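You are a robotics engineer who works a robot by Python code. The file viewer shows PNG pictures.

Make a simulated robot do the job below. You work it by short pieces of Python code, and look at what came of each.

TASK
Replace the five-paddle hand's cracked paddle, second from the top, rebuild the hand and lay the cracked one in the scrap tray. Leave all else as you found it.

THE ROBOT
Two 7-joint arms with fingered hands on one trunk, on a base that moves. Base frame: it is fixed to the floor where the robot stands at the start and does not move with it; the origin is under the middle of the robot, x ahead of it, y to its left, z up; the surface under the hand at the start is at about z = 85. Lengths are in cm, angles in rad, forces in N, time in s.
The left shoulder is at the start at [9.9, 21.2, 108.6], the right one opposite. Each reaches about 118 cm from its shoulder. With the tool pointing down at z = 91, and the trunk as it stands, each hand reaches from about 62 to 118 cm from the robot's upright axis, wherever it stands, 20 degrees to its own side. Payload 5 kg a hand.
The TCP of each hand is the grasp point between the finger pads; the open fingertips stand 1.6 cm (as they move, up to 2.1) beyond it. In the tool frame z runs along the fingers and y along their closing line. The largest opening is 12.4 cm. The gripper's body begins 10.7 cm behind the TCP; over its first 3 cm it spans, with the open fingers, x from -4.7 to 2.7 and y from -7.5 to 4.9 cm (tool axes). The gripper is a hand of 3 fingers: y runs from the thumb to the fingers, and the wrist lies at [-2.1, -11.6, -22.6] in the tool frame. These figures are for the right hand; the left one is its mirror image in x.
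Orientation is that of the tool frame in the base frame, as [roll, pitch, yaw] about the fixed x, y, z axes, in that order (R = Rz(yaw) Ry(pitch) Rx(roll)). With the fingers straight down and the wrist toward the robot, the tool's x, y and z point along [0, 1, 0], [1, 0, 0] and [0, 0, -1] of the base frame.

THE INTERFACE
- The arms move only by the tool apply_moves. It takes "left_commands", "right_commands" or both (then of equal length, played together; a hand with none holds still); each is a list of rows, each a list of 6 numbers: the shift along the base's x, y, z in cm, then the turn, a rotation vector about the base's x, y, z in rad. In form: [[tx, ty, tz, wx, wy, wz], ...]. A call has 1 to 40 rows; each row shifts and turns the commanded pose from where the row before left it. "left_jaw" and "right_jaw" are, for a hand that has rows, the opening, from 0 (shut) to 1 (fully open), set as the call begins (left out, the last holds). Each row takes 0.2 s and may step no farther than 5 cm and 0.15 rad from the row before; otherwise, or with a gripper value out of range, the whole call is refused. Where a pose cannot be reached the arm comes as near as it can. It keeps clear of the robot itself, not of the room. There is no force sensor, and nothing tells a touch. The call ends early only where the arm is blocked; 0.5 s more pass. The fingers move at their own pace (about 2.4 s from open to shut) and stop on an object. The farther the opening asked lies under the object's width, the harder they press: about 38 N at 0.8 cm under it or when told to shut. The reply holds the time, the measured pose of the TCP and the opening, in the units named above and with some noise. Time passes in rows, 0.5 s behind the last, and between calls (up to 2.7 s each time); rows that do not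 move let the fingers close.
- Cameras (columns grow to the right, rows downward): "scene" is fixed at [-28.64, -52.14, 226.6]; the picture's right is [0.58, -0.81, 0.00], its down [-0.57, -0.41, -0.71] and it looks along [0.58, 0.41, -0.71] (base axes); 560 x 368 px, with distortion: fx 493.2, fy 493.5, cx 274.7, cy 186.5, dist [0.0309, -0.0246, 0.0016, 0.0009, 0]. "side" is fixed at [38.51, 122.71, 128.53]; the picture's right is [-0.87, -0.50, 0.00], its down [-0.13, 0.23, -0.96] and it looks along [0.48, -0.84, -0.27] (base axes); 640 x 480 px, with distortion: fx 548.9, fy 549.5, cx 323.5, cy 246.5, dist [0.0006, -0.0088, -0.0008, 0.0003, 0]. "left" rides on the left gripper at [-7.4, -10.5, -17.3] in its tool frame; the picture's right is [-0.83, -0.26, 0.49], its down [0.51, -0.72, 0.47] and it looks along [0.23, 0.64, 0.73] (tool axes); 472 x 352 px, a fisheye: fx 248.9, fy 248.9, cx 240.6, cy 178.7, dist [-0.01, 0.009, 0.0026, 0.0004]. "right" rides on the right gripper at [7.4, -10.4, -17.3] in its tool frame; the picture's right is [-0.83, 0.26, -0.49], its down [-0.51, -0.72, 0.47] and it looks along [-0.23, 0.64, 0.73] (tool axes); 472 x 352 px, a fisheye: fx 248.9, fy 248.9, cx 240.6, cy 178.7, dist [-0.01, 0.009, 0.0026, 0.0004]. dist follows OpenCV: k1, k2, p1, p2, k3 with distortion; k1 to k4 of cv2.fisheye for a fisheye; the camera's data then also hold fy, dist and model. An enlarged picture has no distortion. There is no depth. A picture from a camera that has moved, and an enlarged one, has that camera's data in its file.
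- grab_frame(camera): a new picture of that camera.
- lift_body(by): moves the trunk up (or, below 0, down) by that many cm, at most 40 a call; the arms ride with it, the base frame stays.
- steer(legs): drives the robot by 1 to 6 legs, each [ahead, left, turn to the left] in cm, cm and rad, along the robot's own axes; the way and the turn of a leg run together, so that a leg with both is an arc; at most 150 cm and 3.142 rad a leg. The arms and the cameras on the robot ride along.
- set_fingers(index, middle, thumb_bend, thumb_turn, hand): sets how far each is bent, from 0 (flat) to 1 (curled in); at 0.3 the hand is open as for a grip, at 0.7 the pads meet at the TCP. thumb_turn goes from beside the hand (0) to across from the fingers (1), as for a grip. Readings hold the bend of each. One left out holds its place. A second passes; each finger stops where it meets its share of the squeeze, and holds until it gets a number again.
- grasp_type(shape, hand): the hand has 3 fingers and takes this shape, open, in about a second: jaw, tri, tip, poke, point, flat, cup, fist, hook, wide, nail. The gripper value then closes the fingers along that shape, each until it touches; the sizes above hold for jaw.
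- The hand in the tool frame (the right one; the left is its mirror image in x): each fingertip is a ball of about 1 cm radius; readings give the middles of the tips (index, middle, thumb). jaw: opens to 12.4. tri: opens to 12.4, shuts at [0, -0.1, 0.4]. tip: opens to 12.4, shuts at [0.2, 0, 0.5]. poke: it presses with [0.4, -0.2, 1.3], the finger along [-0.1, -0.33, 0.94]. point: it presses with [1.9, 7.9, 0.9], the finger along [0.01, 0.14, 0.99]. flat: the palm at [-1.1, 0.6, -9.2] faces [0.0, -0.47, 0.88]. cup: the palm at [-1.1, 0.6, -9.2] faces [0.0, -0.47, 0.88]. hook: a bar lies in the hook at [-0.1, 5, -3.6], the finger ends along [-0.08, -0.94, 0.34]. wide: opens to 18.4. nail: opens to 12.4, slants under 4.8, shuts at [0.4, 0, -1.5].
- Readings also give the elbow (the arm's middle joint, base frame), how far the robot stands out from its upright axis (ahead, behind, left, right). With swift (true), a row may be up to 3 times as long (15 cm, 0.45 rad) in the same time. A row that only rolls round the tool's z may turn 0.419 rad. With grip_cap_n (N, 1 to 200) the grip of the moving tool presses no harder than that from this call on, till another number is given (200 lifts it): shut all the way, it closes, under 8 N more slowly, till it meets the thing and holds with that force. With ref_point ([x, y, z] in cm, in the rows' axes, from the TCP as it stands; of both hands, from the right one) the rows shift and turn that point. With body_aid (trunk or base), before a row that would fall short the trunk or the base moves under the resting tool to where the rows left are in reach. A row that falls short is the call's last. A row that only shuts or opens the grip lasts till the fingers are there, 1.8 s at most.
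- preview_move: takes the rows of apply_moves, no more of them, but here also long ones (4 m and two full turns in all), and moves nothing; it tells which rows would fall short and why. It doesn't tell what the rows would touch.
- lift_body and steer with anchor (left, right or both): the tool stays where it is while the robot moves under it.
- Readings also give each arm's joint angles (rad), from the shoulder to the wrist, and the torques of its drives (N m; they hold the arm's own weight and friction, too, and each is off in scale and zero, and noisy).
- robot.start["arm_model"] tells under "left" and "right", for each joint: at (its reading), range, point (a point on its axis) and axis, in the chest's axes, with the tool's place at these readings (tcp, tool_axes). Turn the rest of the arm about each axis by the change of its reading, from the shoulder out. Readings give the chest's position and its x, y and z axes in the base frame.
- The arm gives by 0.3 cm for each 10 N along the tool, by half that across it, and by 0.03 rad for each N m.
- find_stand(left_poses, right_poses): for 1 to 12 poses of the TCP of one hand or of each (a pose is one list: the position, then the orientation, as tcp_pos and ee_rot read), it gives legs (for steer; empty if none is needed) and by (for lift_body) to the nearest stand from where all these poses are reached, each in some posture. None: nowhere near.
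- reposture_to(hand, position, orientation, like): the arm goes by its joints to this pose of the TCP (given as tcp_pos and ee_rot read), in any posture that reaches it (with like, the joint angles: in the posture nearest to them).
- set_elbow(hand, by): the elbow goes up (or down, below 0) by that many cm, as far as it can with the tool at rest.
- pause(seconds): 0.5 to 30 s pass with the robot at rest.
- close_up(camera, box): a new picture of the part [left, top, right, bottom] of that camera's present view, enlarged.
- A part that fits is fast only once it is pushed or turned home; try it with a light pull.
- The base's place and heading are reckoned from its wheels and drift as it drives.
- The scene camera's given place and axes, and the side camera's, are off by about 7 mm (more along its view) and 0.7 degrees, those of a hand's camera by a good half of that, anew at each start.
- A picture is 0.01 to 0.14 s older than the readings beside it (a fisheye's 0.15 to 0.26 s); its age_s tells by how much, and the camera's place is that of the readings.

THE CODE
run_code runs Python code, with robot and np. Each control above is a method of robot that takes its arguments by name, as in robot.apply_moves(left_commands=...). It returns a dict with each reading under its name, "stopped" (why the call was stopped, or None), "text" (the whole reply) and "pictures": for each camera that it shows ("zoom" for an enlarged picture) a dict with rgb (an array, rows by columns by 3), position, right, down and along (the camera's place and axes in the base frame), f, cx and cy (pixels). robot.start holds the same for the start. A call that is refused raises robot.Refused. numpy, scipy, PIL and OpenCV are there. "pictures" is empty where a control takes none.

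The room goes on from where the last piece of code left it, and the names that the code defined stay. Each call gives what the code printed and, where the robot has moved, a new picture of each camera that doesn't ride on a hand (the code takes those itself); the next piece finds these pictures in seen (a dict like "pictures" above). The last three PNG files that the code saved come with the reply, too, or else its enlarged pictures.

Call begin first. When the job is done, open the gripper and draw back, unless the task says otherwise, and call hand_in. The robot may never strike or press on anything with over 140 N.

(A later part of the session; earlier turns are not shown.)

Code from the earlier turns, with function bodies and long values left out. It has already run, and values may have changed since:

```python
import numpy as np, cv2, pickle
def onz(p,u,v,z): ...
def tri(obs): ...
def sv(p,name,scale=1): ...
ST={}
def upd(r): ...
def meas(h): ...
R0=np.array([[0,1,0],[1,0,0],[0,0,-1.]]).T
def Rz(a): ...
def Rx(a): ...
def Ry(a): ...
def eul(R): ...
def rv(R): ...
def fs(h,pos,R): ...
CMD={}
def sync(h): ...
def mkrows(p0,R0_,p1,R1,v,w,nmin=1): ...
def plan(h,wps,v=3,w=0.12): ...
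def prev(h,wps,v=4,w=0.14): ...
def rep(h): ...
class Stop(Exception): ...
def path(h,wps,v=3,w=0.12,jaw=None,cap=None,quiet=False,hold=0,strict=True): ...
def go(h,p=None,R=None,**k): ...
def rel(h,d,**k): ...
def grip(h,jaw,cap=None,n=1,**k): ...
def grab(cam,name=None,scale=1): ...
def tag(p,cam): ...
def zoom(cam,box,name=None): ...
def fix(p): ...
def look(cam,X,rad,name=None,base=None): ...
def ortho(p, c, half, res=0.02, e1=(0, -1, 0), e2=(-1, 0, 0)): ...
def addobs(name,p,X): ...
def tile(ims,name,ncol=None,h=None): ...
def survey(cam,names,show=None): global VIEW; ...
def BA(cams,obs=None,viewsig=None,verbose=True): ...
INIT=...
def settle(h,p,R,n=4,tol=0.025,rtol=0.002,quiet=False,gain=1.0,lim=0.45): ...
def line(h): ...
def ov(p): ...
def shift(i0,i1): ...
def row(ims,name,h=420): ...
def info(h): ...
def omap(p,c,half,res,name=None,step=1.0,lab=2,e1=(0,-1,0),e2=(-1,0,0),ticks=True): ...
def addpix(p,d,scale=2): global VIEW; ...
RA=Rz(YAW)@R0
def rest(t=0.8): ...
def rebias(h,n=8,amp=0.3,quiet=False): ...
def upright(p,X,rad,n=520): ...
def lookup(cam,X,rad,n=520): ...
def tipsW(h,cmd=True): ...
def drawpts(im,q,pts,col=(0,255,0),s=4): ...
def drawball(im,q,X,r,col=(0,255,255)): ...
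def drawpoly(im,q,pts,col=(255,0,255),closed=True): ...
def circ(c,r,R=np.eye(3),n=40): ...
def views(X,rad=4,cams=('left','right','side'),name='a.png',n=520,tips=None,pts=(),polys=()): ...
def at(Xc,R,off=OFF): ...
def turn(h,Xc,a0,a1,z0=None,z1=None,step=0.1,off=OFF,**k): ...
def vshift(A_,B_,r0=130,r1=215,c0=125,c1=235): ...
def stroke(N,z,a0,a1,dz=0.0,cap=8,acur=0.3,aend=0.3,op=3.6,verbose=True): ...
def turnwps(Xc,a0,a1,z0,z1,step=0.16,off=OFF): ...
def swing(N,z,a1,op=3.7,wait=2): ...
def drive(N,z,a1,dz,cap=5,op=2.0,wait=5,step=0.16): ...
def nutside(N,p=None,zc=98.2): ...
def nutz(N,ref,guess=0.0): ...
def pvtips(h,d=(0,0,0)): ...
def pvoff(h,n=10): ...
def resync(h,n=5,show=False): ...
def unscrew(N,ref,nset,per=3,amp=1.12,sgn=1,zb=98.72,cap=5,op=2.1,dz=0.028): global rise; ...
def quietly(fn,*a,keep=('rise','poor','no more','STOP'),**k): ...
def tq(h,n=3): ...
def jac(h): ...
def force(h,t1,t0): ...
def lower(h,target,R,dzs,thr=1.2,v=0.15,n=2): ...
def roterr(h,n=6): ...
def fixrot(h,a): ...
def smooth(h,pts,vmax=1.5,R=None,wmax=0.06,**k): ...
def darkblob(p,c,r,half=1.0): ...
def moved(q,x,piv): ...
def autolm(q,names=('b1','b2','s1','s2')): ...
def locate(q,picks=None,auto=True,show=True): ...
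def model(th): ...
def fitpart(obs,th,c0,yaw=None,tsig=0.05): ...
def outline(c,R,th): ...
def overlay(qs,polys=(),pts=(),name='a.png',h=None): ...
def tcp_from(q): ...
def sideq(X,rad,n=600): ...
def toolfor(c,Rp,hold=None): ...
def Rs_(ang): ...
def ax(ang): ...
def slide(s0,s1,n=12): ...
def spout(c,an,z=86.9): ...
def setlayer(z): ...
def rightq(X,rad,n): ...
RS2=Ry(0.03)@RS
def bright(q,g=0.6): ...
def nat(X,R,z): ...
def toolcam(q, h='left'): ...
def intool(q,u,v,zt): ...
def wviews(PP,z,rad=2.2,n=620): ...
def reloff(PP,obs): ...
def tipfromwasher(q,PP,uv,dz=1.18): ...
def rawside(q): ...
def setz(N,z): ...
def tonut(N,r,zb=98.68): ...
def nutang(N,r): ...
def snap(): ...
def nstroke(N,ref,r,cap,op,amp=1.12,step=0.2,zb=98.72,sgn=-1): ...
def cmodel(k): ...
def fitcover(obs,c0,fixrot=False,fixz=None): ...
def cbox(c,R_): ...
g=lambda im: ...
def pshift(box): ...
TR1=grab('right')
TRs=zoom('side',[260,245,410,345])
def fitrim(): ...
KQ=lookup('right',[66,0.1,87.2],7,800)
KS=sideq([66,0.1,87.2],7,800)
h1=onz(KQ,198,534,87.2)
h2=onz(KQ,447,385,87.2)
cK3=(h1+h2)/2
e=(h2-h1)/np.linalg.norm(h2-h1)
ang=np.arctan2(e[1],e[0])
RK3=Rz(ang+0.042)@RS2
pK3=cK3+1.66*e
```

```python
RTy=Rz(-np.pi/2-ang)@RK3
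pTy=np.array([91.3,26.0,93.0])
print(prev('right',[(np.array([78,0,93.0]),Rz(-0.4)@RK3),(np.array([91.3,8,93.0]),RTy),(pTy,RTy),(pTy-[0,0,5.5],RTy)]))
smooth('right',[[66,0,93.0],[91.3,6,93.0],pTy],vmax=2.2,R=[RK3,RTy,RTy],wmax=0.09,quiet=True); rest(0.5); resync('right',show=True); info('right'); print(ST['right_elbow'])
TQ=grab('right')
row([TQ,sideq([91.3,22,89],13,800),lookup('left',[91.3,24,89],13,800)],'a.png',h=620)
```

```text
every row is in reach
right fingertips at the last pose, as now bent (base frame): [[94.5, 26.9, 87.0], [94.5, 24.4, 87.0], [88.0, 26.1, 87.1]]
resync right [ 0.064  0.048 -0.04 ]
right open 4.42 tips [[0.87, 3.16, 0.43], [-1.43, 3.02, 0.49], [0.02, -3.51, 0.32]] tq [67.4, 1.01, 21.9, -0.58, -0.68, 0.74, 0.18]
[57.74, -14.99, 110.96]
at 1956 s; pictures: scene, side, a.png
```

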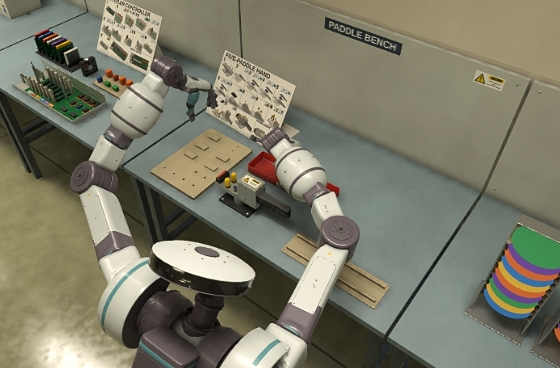

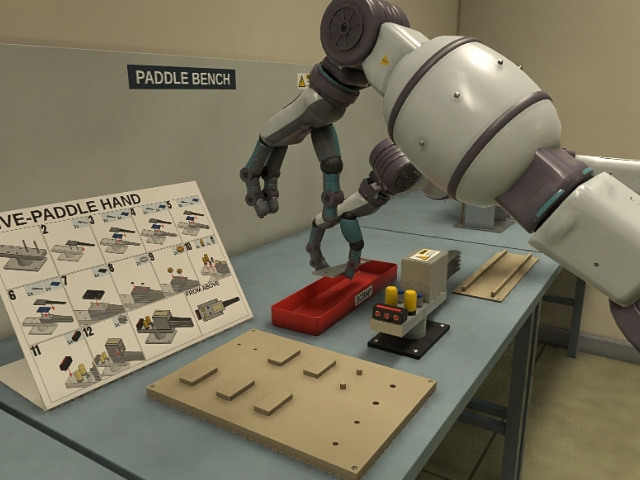

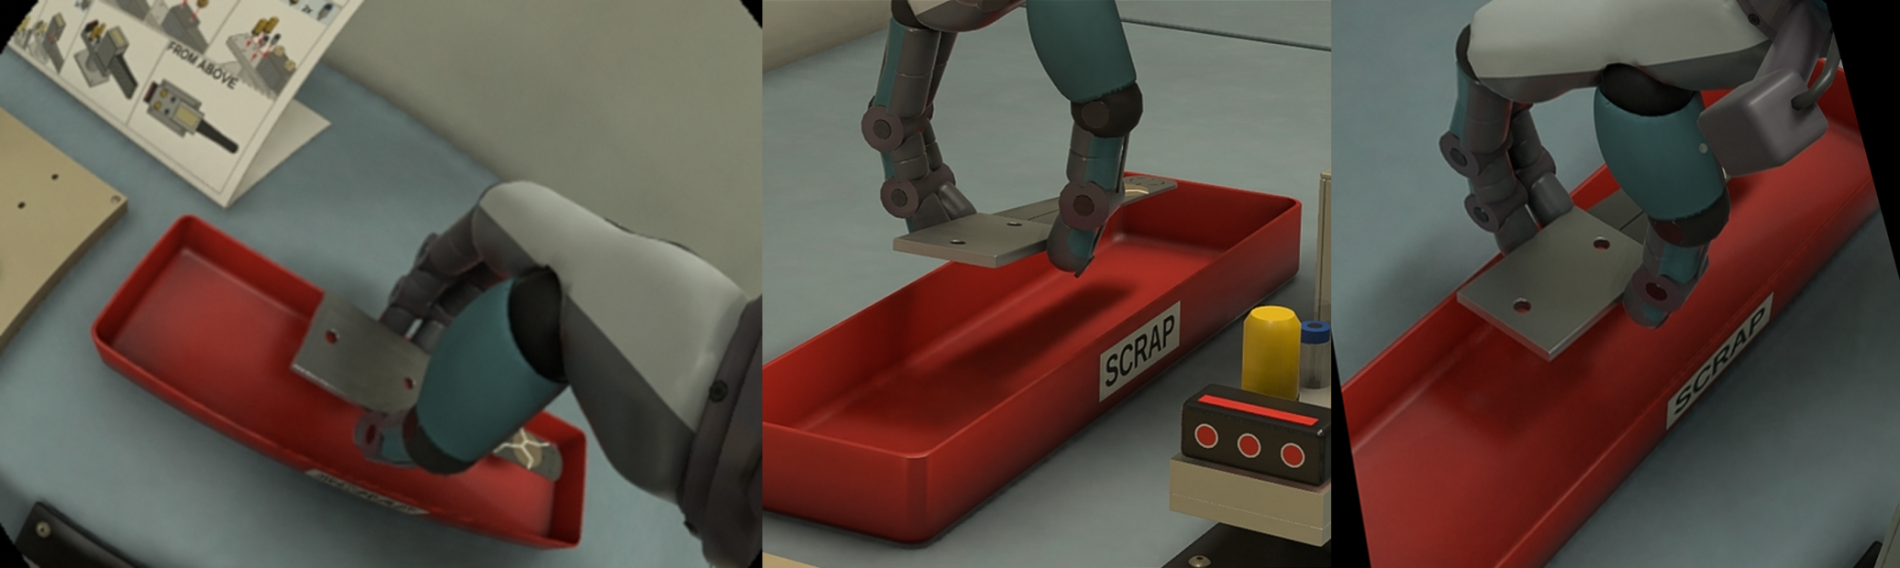

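```python
RTt=Rx(0.09)@RTy
print('blade dir',RTt@np.array([-1,0,0]))
smooth('right',[[91.3,26.5,89.6]],vmax=0.6,R=RTt,wmax=0.03,quiet=True); rest(0.5); info('right')
TQ=lookup('right',[91.3,22,88],13,800); TS=sideq([91.3,22,88],11,800)
row([TQ,TS],'a.png',h=800)
```

```text
blade dir [-0.    -0.993 -0.12 ]
right open 4.39 tips [[0.78, 3.03, 0.46], [-1.46, 2.97, 0.36], [0.18, -3.51, 0.4]] tq [68.86, 0.02, 23.89, -0.15, -0.76, 0.85, 0.05]
at 1959 s; pictures: scene, side, a.png
```

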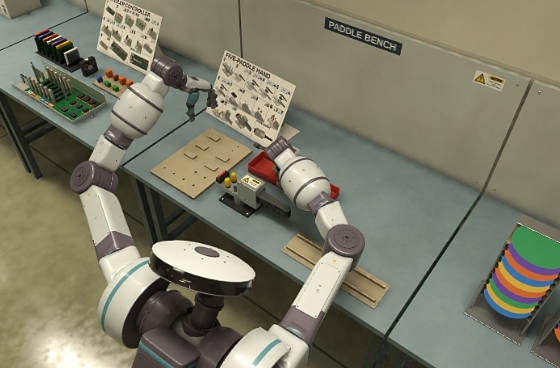

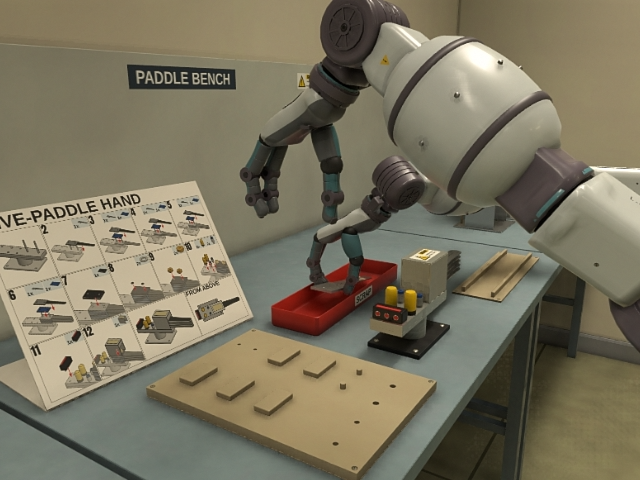

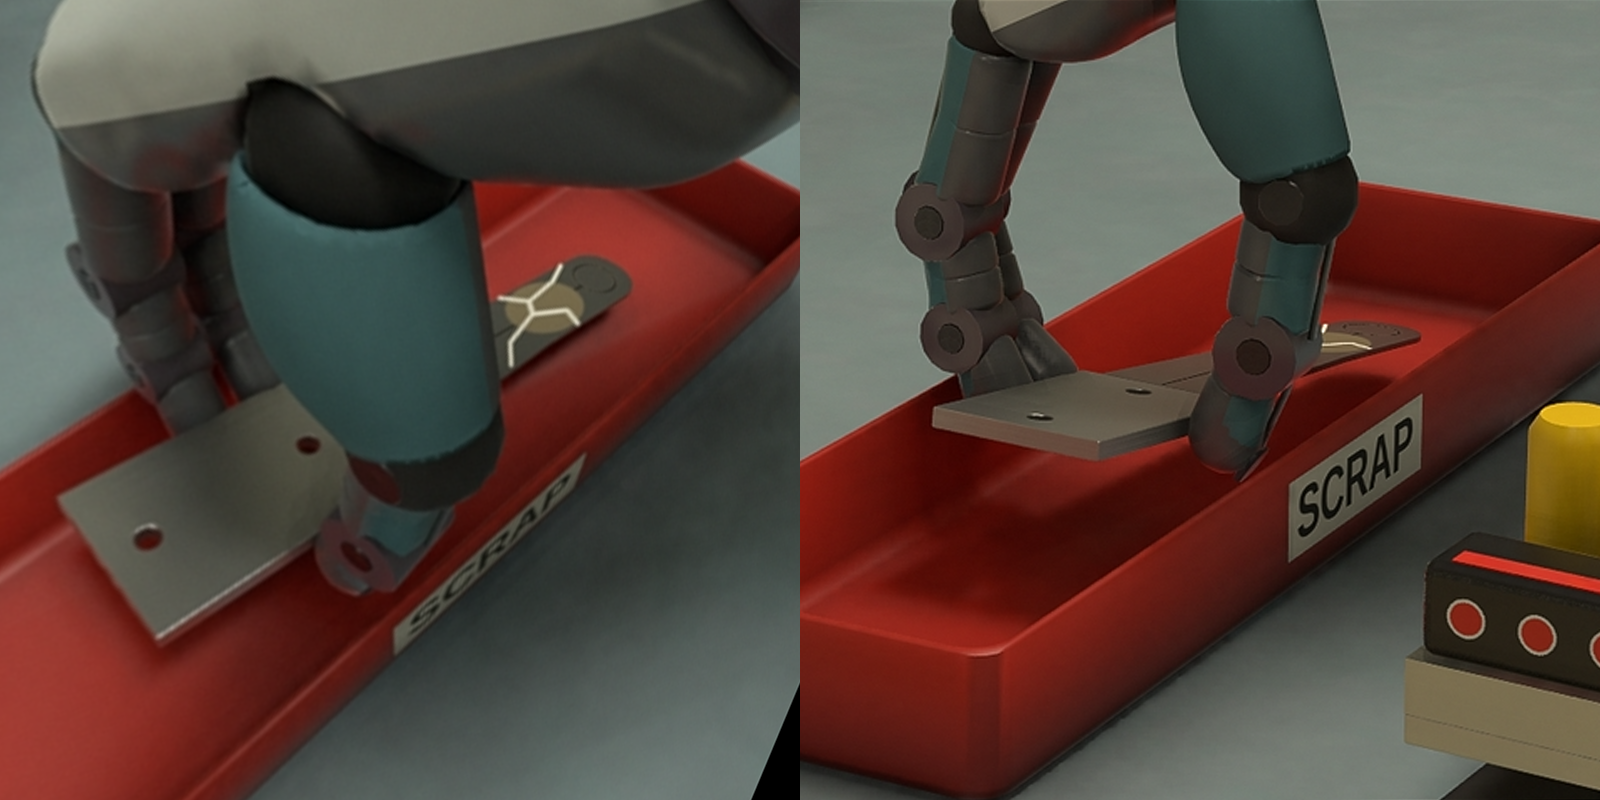

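```python
print('tip',tri([(TQ,597,277),(TS,568,330)]),'hole',tri([(TQ,148,537),(TS,240,415)]),tri([(TQ,308,445),(TS,338,391)]))
print('thumb knuckle',tri([(TQ,355,557),(TS,452,356)]),'index knuckle',tri([(TQ,138,372),(TS,148,338)]))
print('rim far',onz(TS,130,390,89.0),onz(TS,350,290,89.0),'near',onz(TS,490,458,89.0),onz(TS,620,373,89.0))
p_=CMD['right'][0].copy()
r_=lower('right',p_,RTt,(-0.5,-0.9,-1.2),thr=1.5,v=0.2,n=1); info('right')
TQ=lookup('right',[91.3,22,88],13,800); TS=sideq([91.3,22,88],11,800)
row([TQ,TS],'a.png',h=800)
```

```text
tip (array([90.804, 11.995, 87.092]), array([0.03, 0.03])) hole (array([91.227, 30.784, 90.426]), array([0.03, 0.03])) (array([91.085, 25.794, 89.523]), array([0.04, 0.04]))
thumb knuckle (array([86.694, 27.747, 91.827]), array([0.04, 0.04])) index knuckle (array([95.455, 28.237, 91.049]), array([0.02, 0.02]))
rim far [96.726 27.096 89.   ] [95.537 16.781 89.   ] near [85.806 27.209 89.   ] [85.626 19.642 89.   ]
dz -0.5 F [-1.02  -0.533  4.289] meas z 89.28
right open 4.42 tips [[0.78, 3.03, 0.46], [-1.46, 3.14, 0.39], [0.14, -3.49, 0.41]] tq [63.5, 0.66, 21.86, -0.19, -0.54, 0.89, 0.21]
at 1961 s; pictures: scene, side, a.png
```

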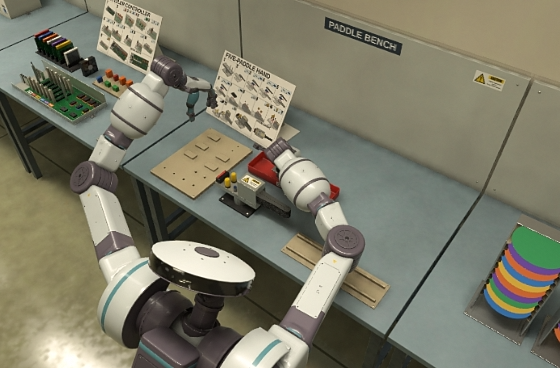

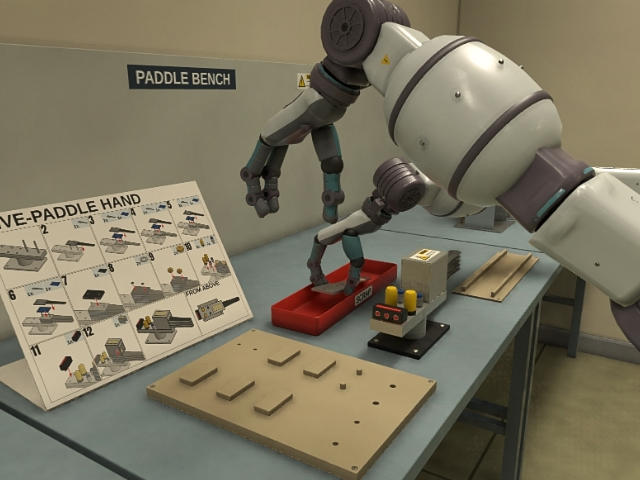

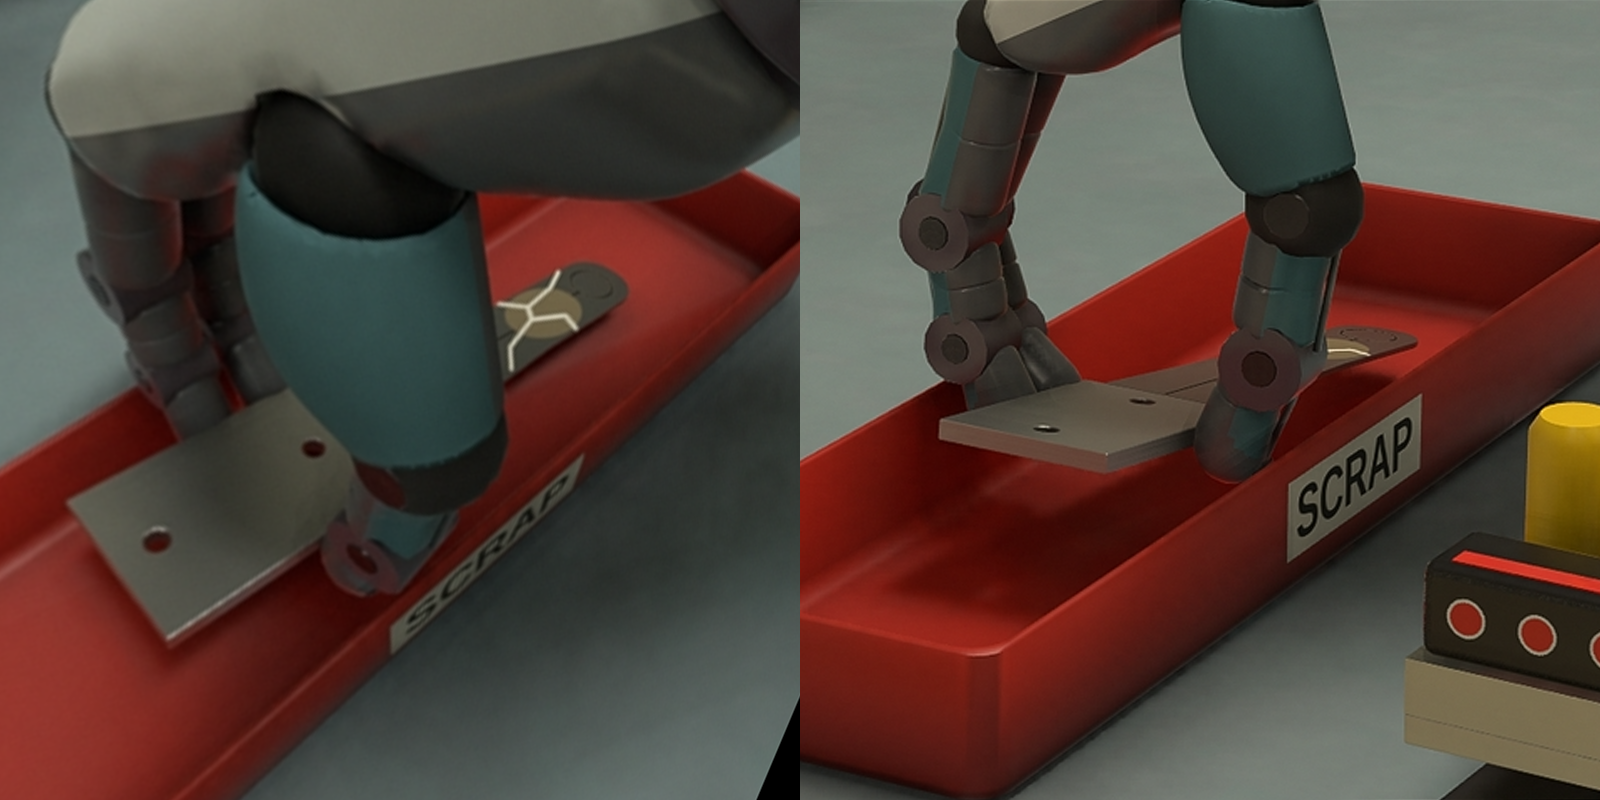

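```python
print(ST['right_elbow'])
p_=CMD['right'][0]+[0.3,0,0]
go('right',p_+[0,0,-0.1],RTt,v=0.1,quiet=True)
r_=lower('right',p_,RTt,(-0.35,-0.55,-0.75),thr=2.5,v=0.12,n=1); info('right'); print(meas('right')[0])
TQ=lookup('right',[91.3,22,88],13,800); TS=sideq([91.3,22,88],11,800)
row([TQ,TS],'a.png',h=800); sv(zoom('scene',[225,150,365,260])['rgb'],'b.png')
```

```text
[57.86, -16.9, 107.64]
dz -0.35 F [-0.418 -0.081  1.775] meas z 89.17
dz -0.55 F [-0.866 -0.893  5.399] meas z 89.15
right open 4.24 tips [[0.89, 2.9, 0.5], [-1.45, 3.01, 0.5], [0.1, -3.49, 0.37]] tq [58.08, 1.01, 19.04, -2.0, -0.08, 0.62, 0.1]
[91.57 26.41 89.15]
at 1965 s; pictures: scene, side, a.png, b.png
```

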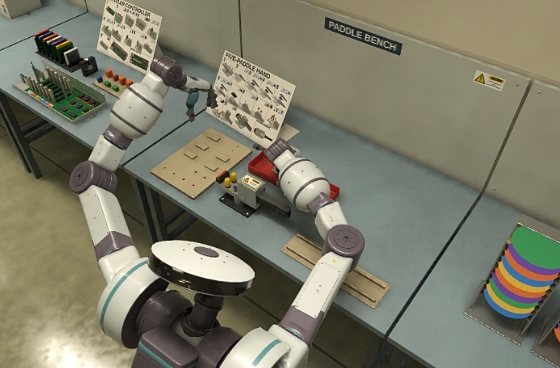

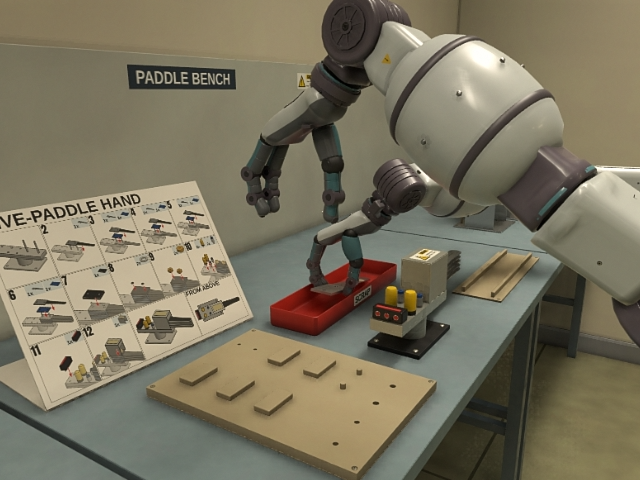

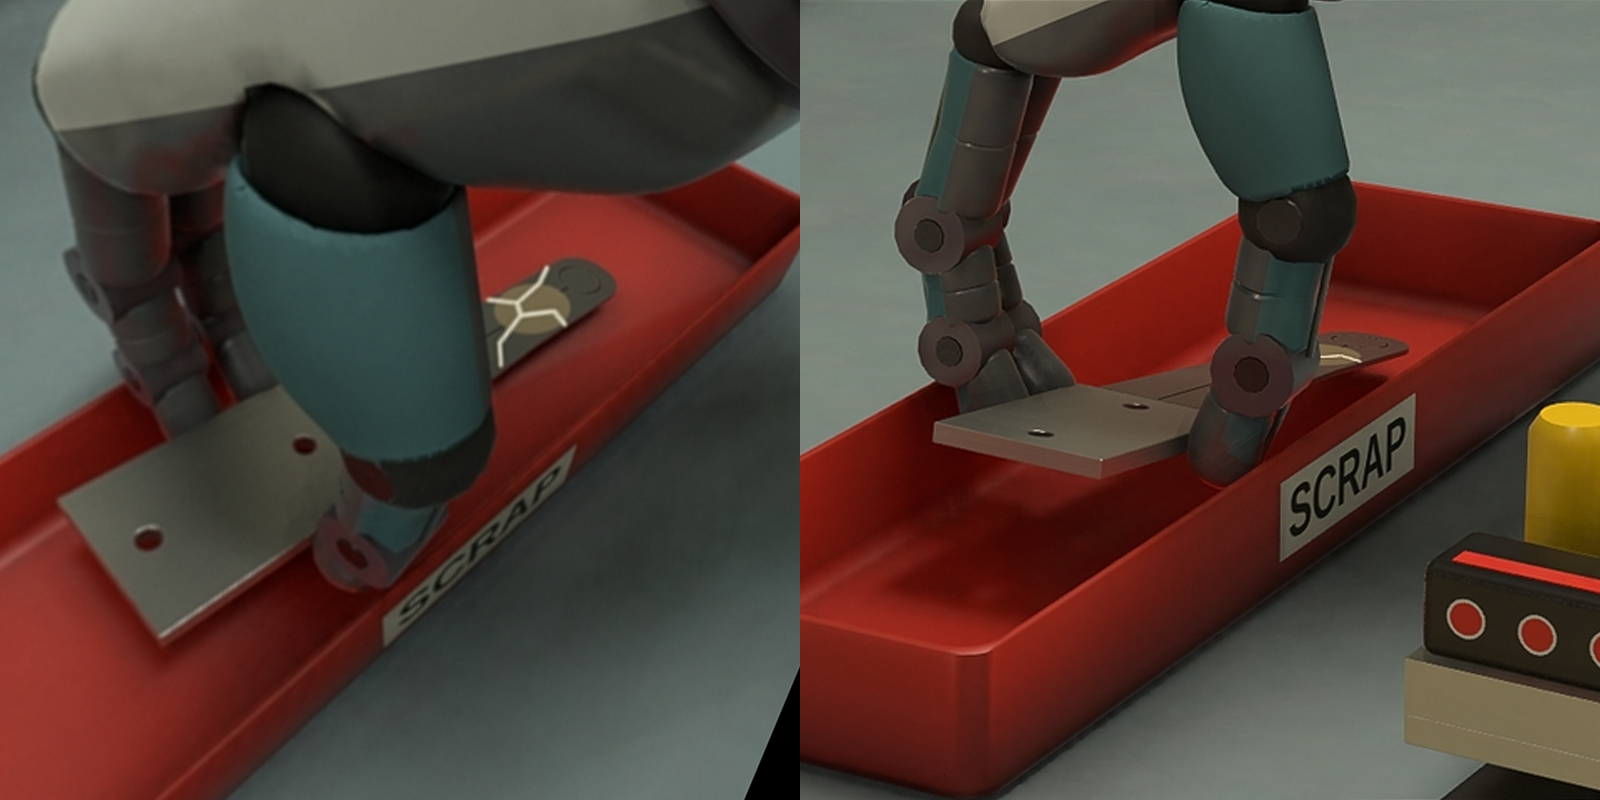

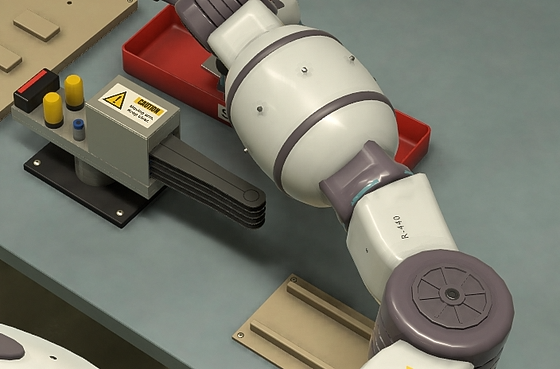

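```python
go('right',[CMD['right'][0][0],CMD['right'][0][1],89.45],RTt,v=0.3,quiet=True)
Tfree=tq('right',1); print(Tfree,meas('right')[0])
RTt2=Rx(0.085)@RTt
smooth('right',[CMD['right'][0]+[-0.15,0,0.0]],vmax=0.2,R=RTt2,wmax=0.025,quiet=True); rest(0.5); info('right'); print(meas('right')[0],ST['right_elbow'])
TQ=lookup('right',[91.3,22,88],13,800); TS=sideq([91.3,22,88],11,800)
row([TQ,TS],'a.png',h=800)
```

```text
[68.3  -0.26 23.62 -0.34 -0.63  0.84  0.01] [91.5  26.57 89.43]
right open 4.34 tips [[0.85, 3.1, 0.5], [-1.62, 3.18, 0.49], [0.02, -3.37, 0.45]] tq [68.12, -0.71, 25.33, -0.2, -0.73, 1.0, 0.13]
[91.43 26.54 89.54] [57.72, -18.44, 106.51]
at 1968 s; pictures: scene, side, a.png
```

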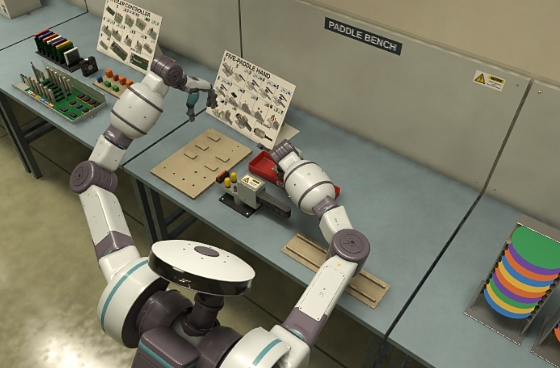

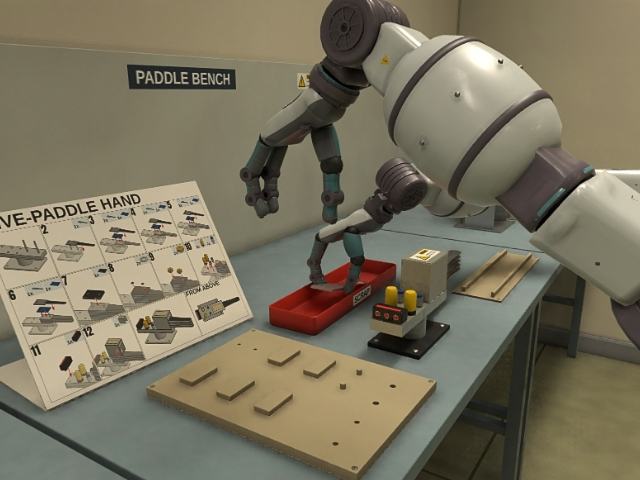

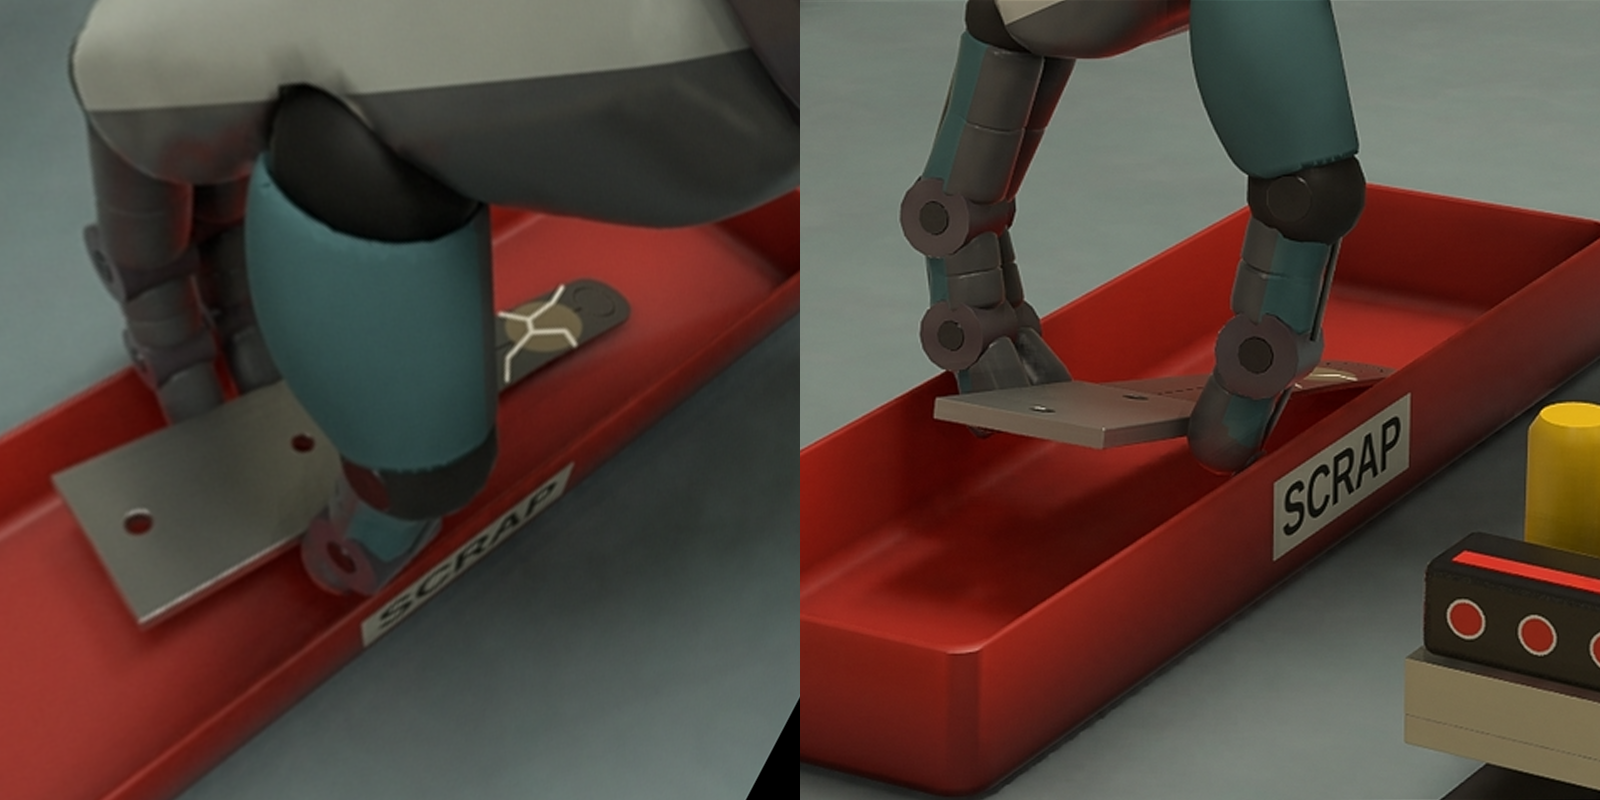

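```python
grip('right',0.0,cap=2,n=5,quiet=True); rest(1.0); info('right')
b0=sideq([91.3,22,88],11,600)
go('right',CMD['right'][0]+[0,0,0.3],RTt2,v=0.06,jaw=5.3/12.4,quiet=True); rest(0.5); info('right')
b1=sideq([91.3,22,88],11,600)
smooth('right',[CMD['right'][0]+[0,0,8]],vmax=1.0,quiet=True); rest(0.5)
row([b0,b1,sideq([91.3,22,88],13,600)],'a.png',h=600); sv(grab('right')['rgb'],'b.png')
```

```text
right open 4.67 tips [[0.97, 3.22, 0.57], [-1.64, 3.18, 0.5], [0.03, -3.69, 0.24]] tq [66.59, -1.02, 25.25, 0.73, -0.57, 1.07, 0.12]
right open 5.33 tips [[0.9, 3.62, 0.43], [-1.56, 3.67, 0.42], [-0.01, -3.78, 0.3]] tq [64.94, -1.24, 22.53, 0.52, -0.7, 0.97, 0.12]
at 1977 s; pictures: scene, side, a.png, b.png
```

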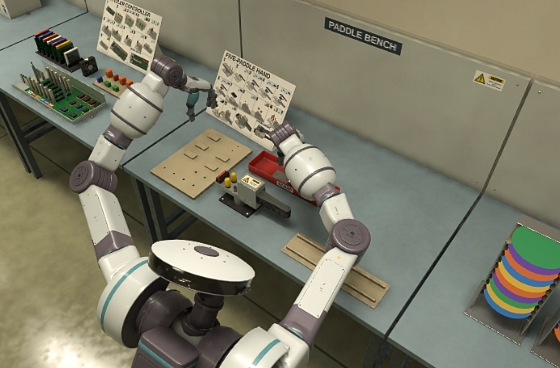

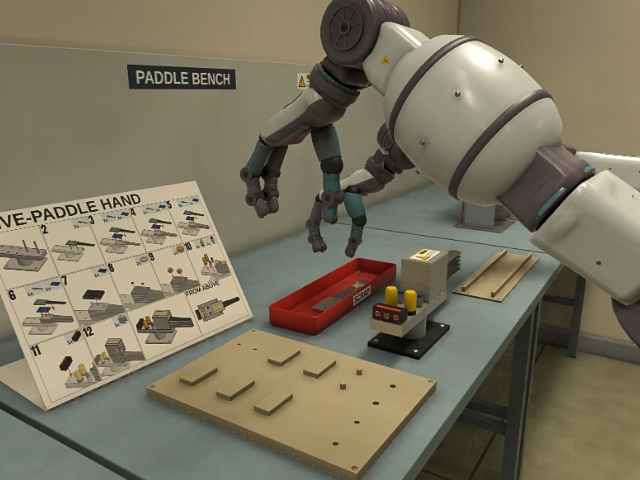

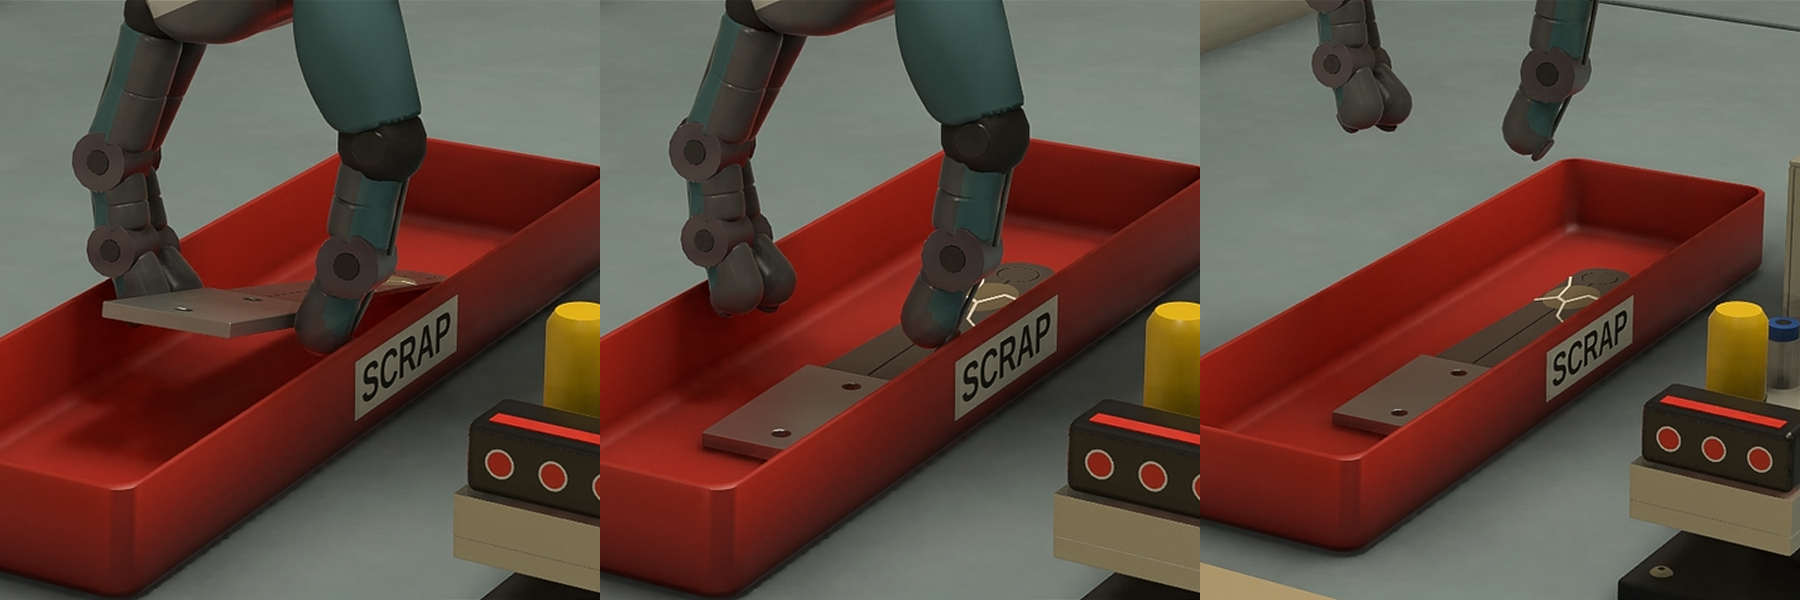

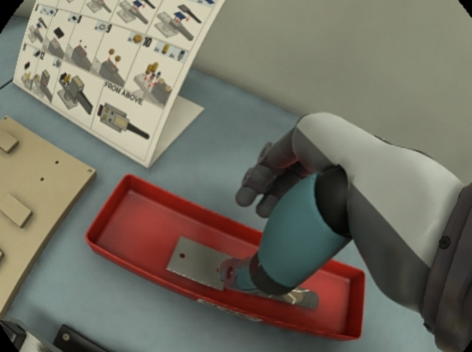

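```python
smooth('right',[[88,20,110]],vmax=2.5,R=R0,wmax=0.06,quiet=True)
print(prev('right',[(np.array([68,-30,115]),R0)])); print(prev('left',[(np.array([62,50,118]),RA)]))
smooth('right',[[68,-30,115]],vmax=3.5,R=R0,jaw=1.0,quiet=True)
FH=lookup('left',[72,25,94],22,900)
smooth('left',[[64,48,120]],vmax=3,R=RA,jaw=1.0,quiet=True); rest(2.0)
sf,cf_=grab('side'),grab('scene')
row([INIT['scene_full'],cf_],'a.png',h=600)
row([INIT['side_full'],sf],'b.png',h=700)
row([INIT['scene'],zoom('scene',[208,165,301,226]),zoom('scene',[240,145,350,217])],'c.png',h=410)
info('left'); info('right')
```

```text
every row is in reach
right fingertips at the last pose, as now bent (base frame): [[71.6, -29.1, 114.6], [71.5, -31.6, 114.7], [64.2, -30.0, 114.8]]
every row is in reach
left fingertips at the last pose, as now bent (base frame): [[67.1, 48.9, 117.4], [67.2, 51.3, 117.4], [56.7, 50.2, 117.5]]
left open 11.78 tips [[-0.82, 7.13, 0.41], [1.57, 7.15, 0.33], [0.02, -7.25, 0.25]] tq [19.89, -0.7, 13.8, 0.93, -0.48, 1.24, -0.08]
right open 11.7 tips [[0.96, 6.87, 0.49], [-1.58, 7.06, 0.47], [-0.03, -7.35, 0.2]] tq [39.42, -3.73, 21.79, -8.24, -0.58, 1.12, 0.18]
at 1995 s; pictures: scene, side, a.png, b.png, c.png
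```

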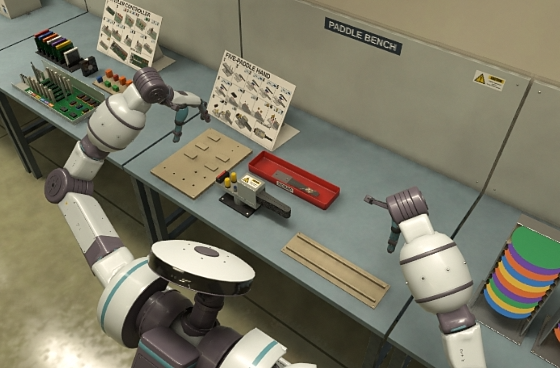

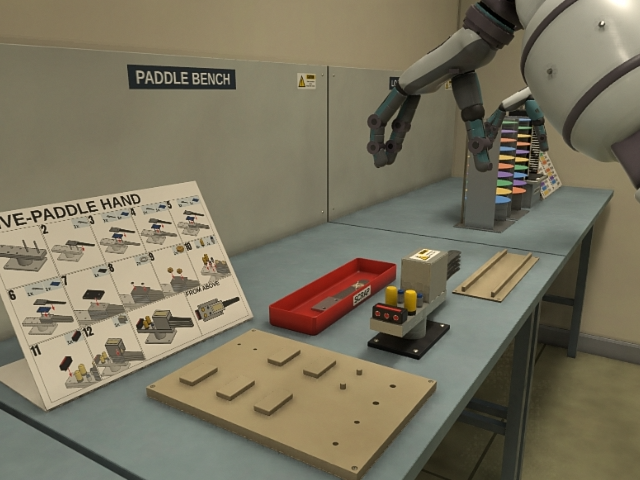

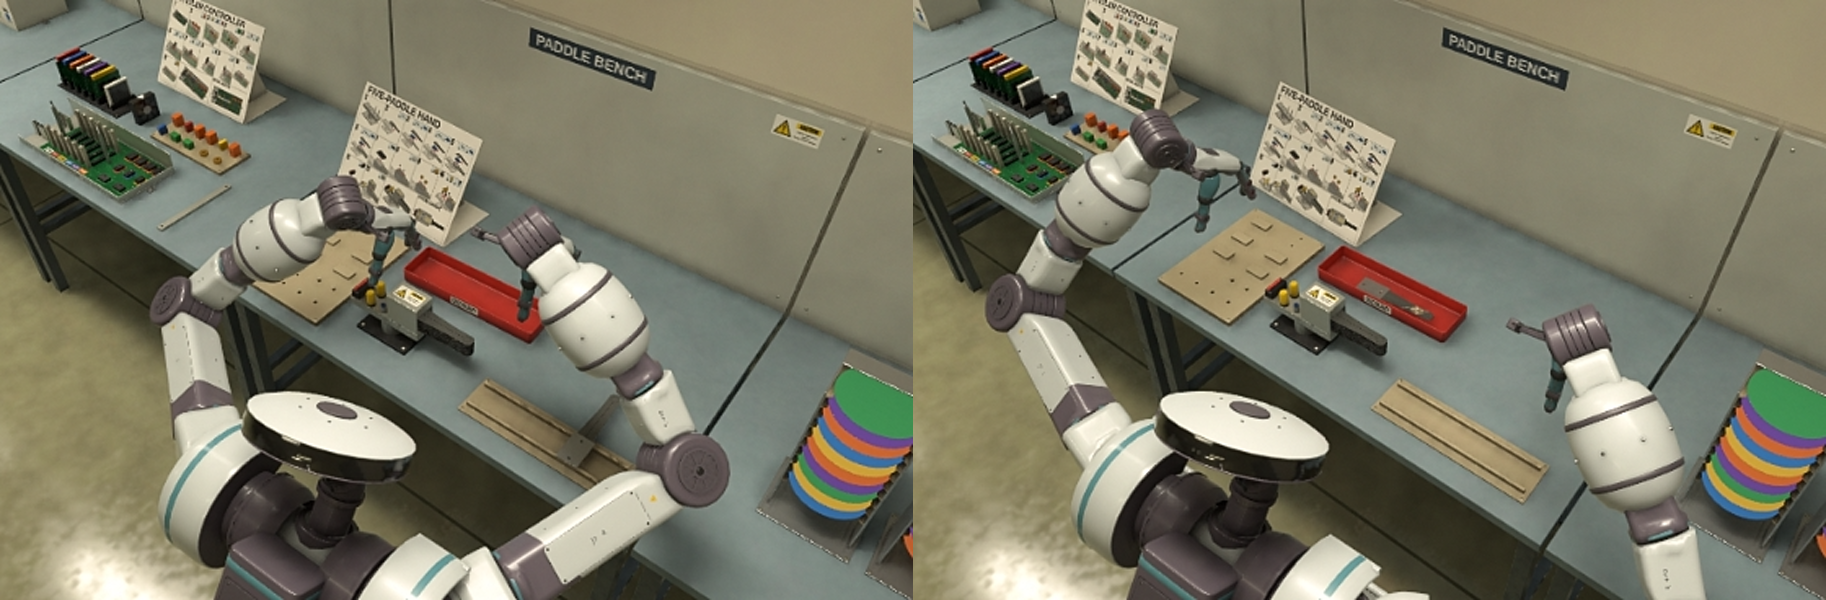

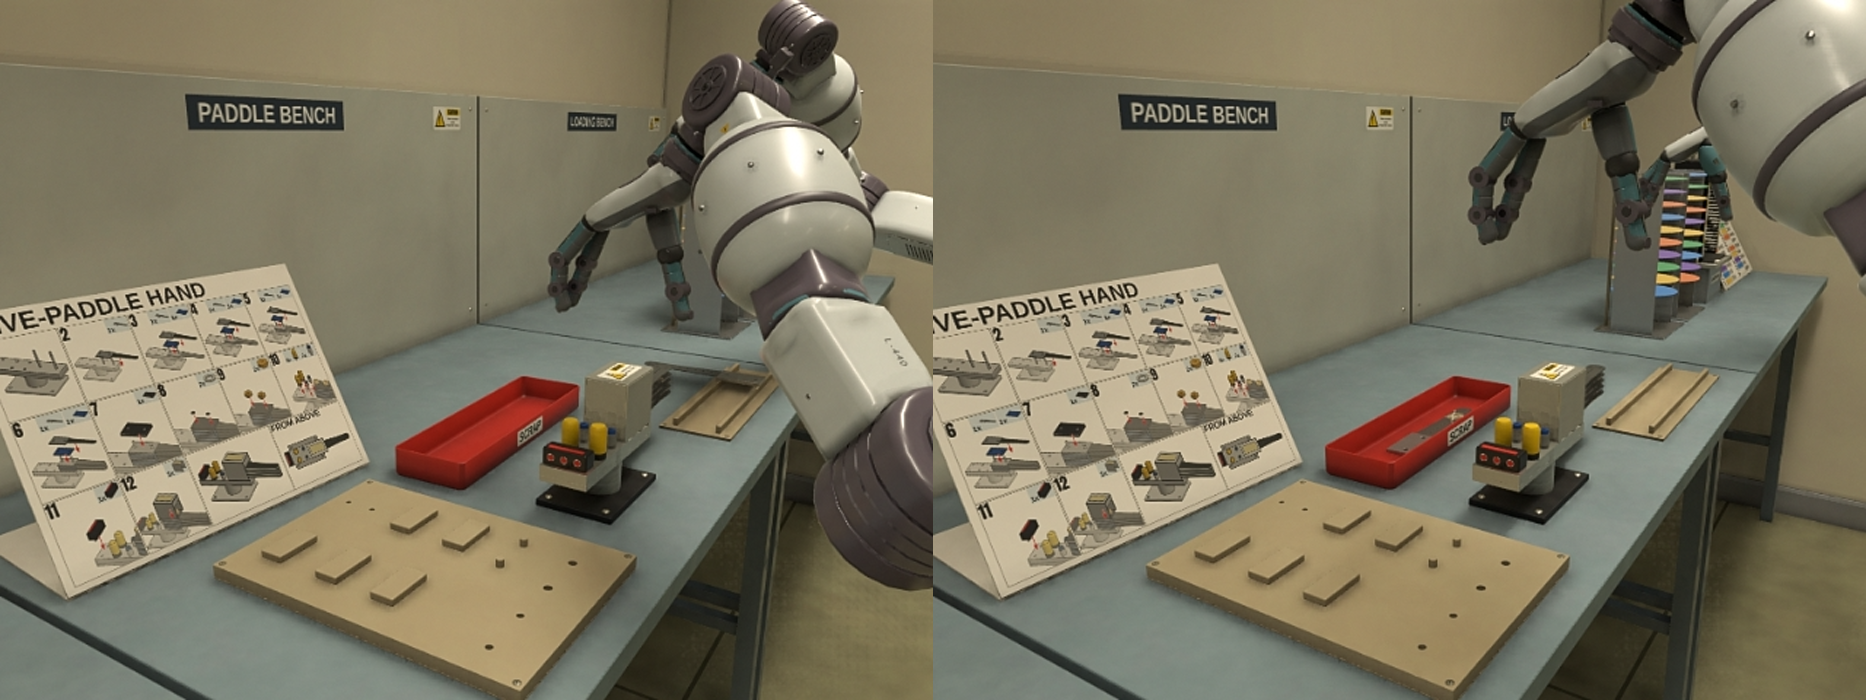

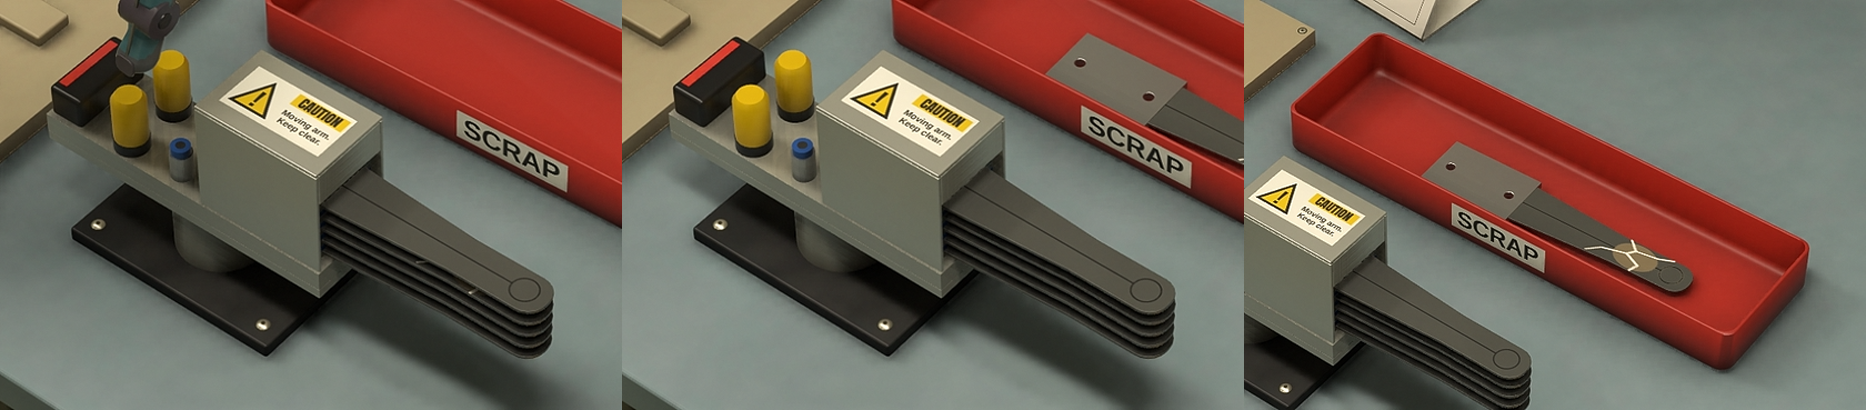

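Request:
hand_in()

```text
Handed in.
```

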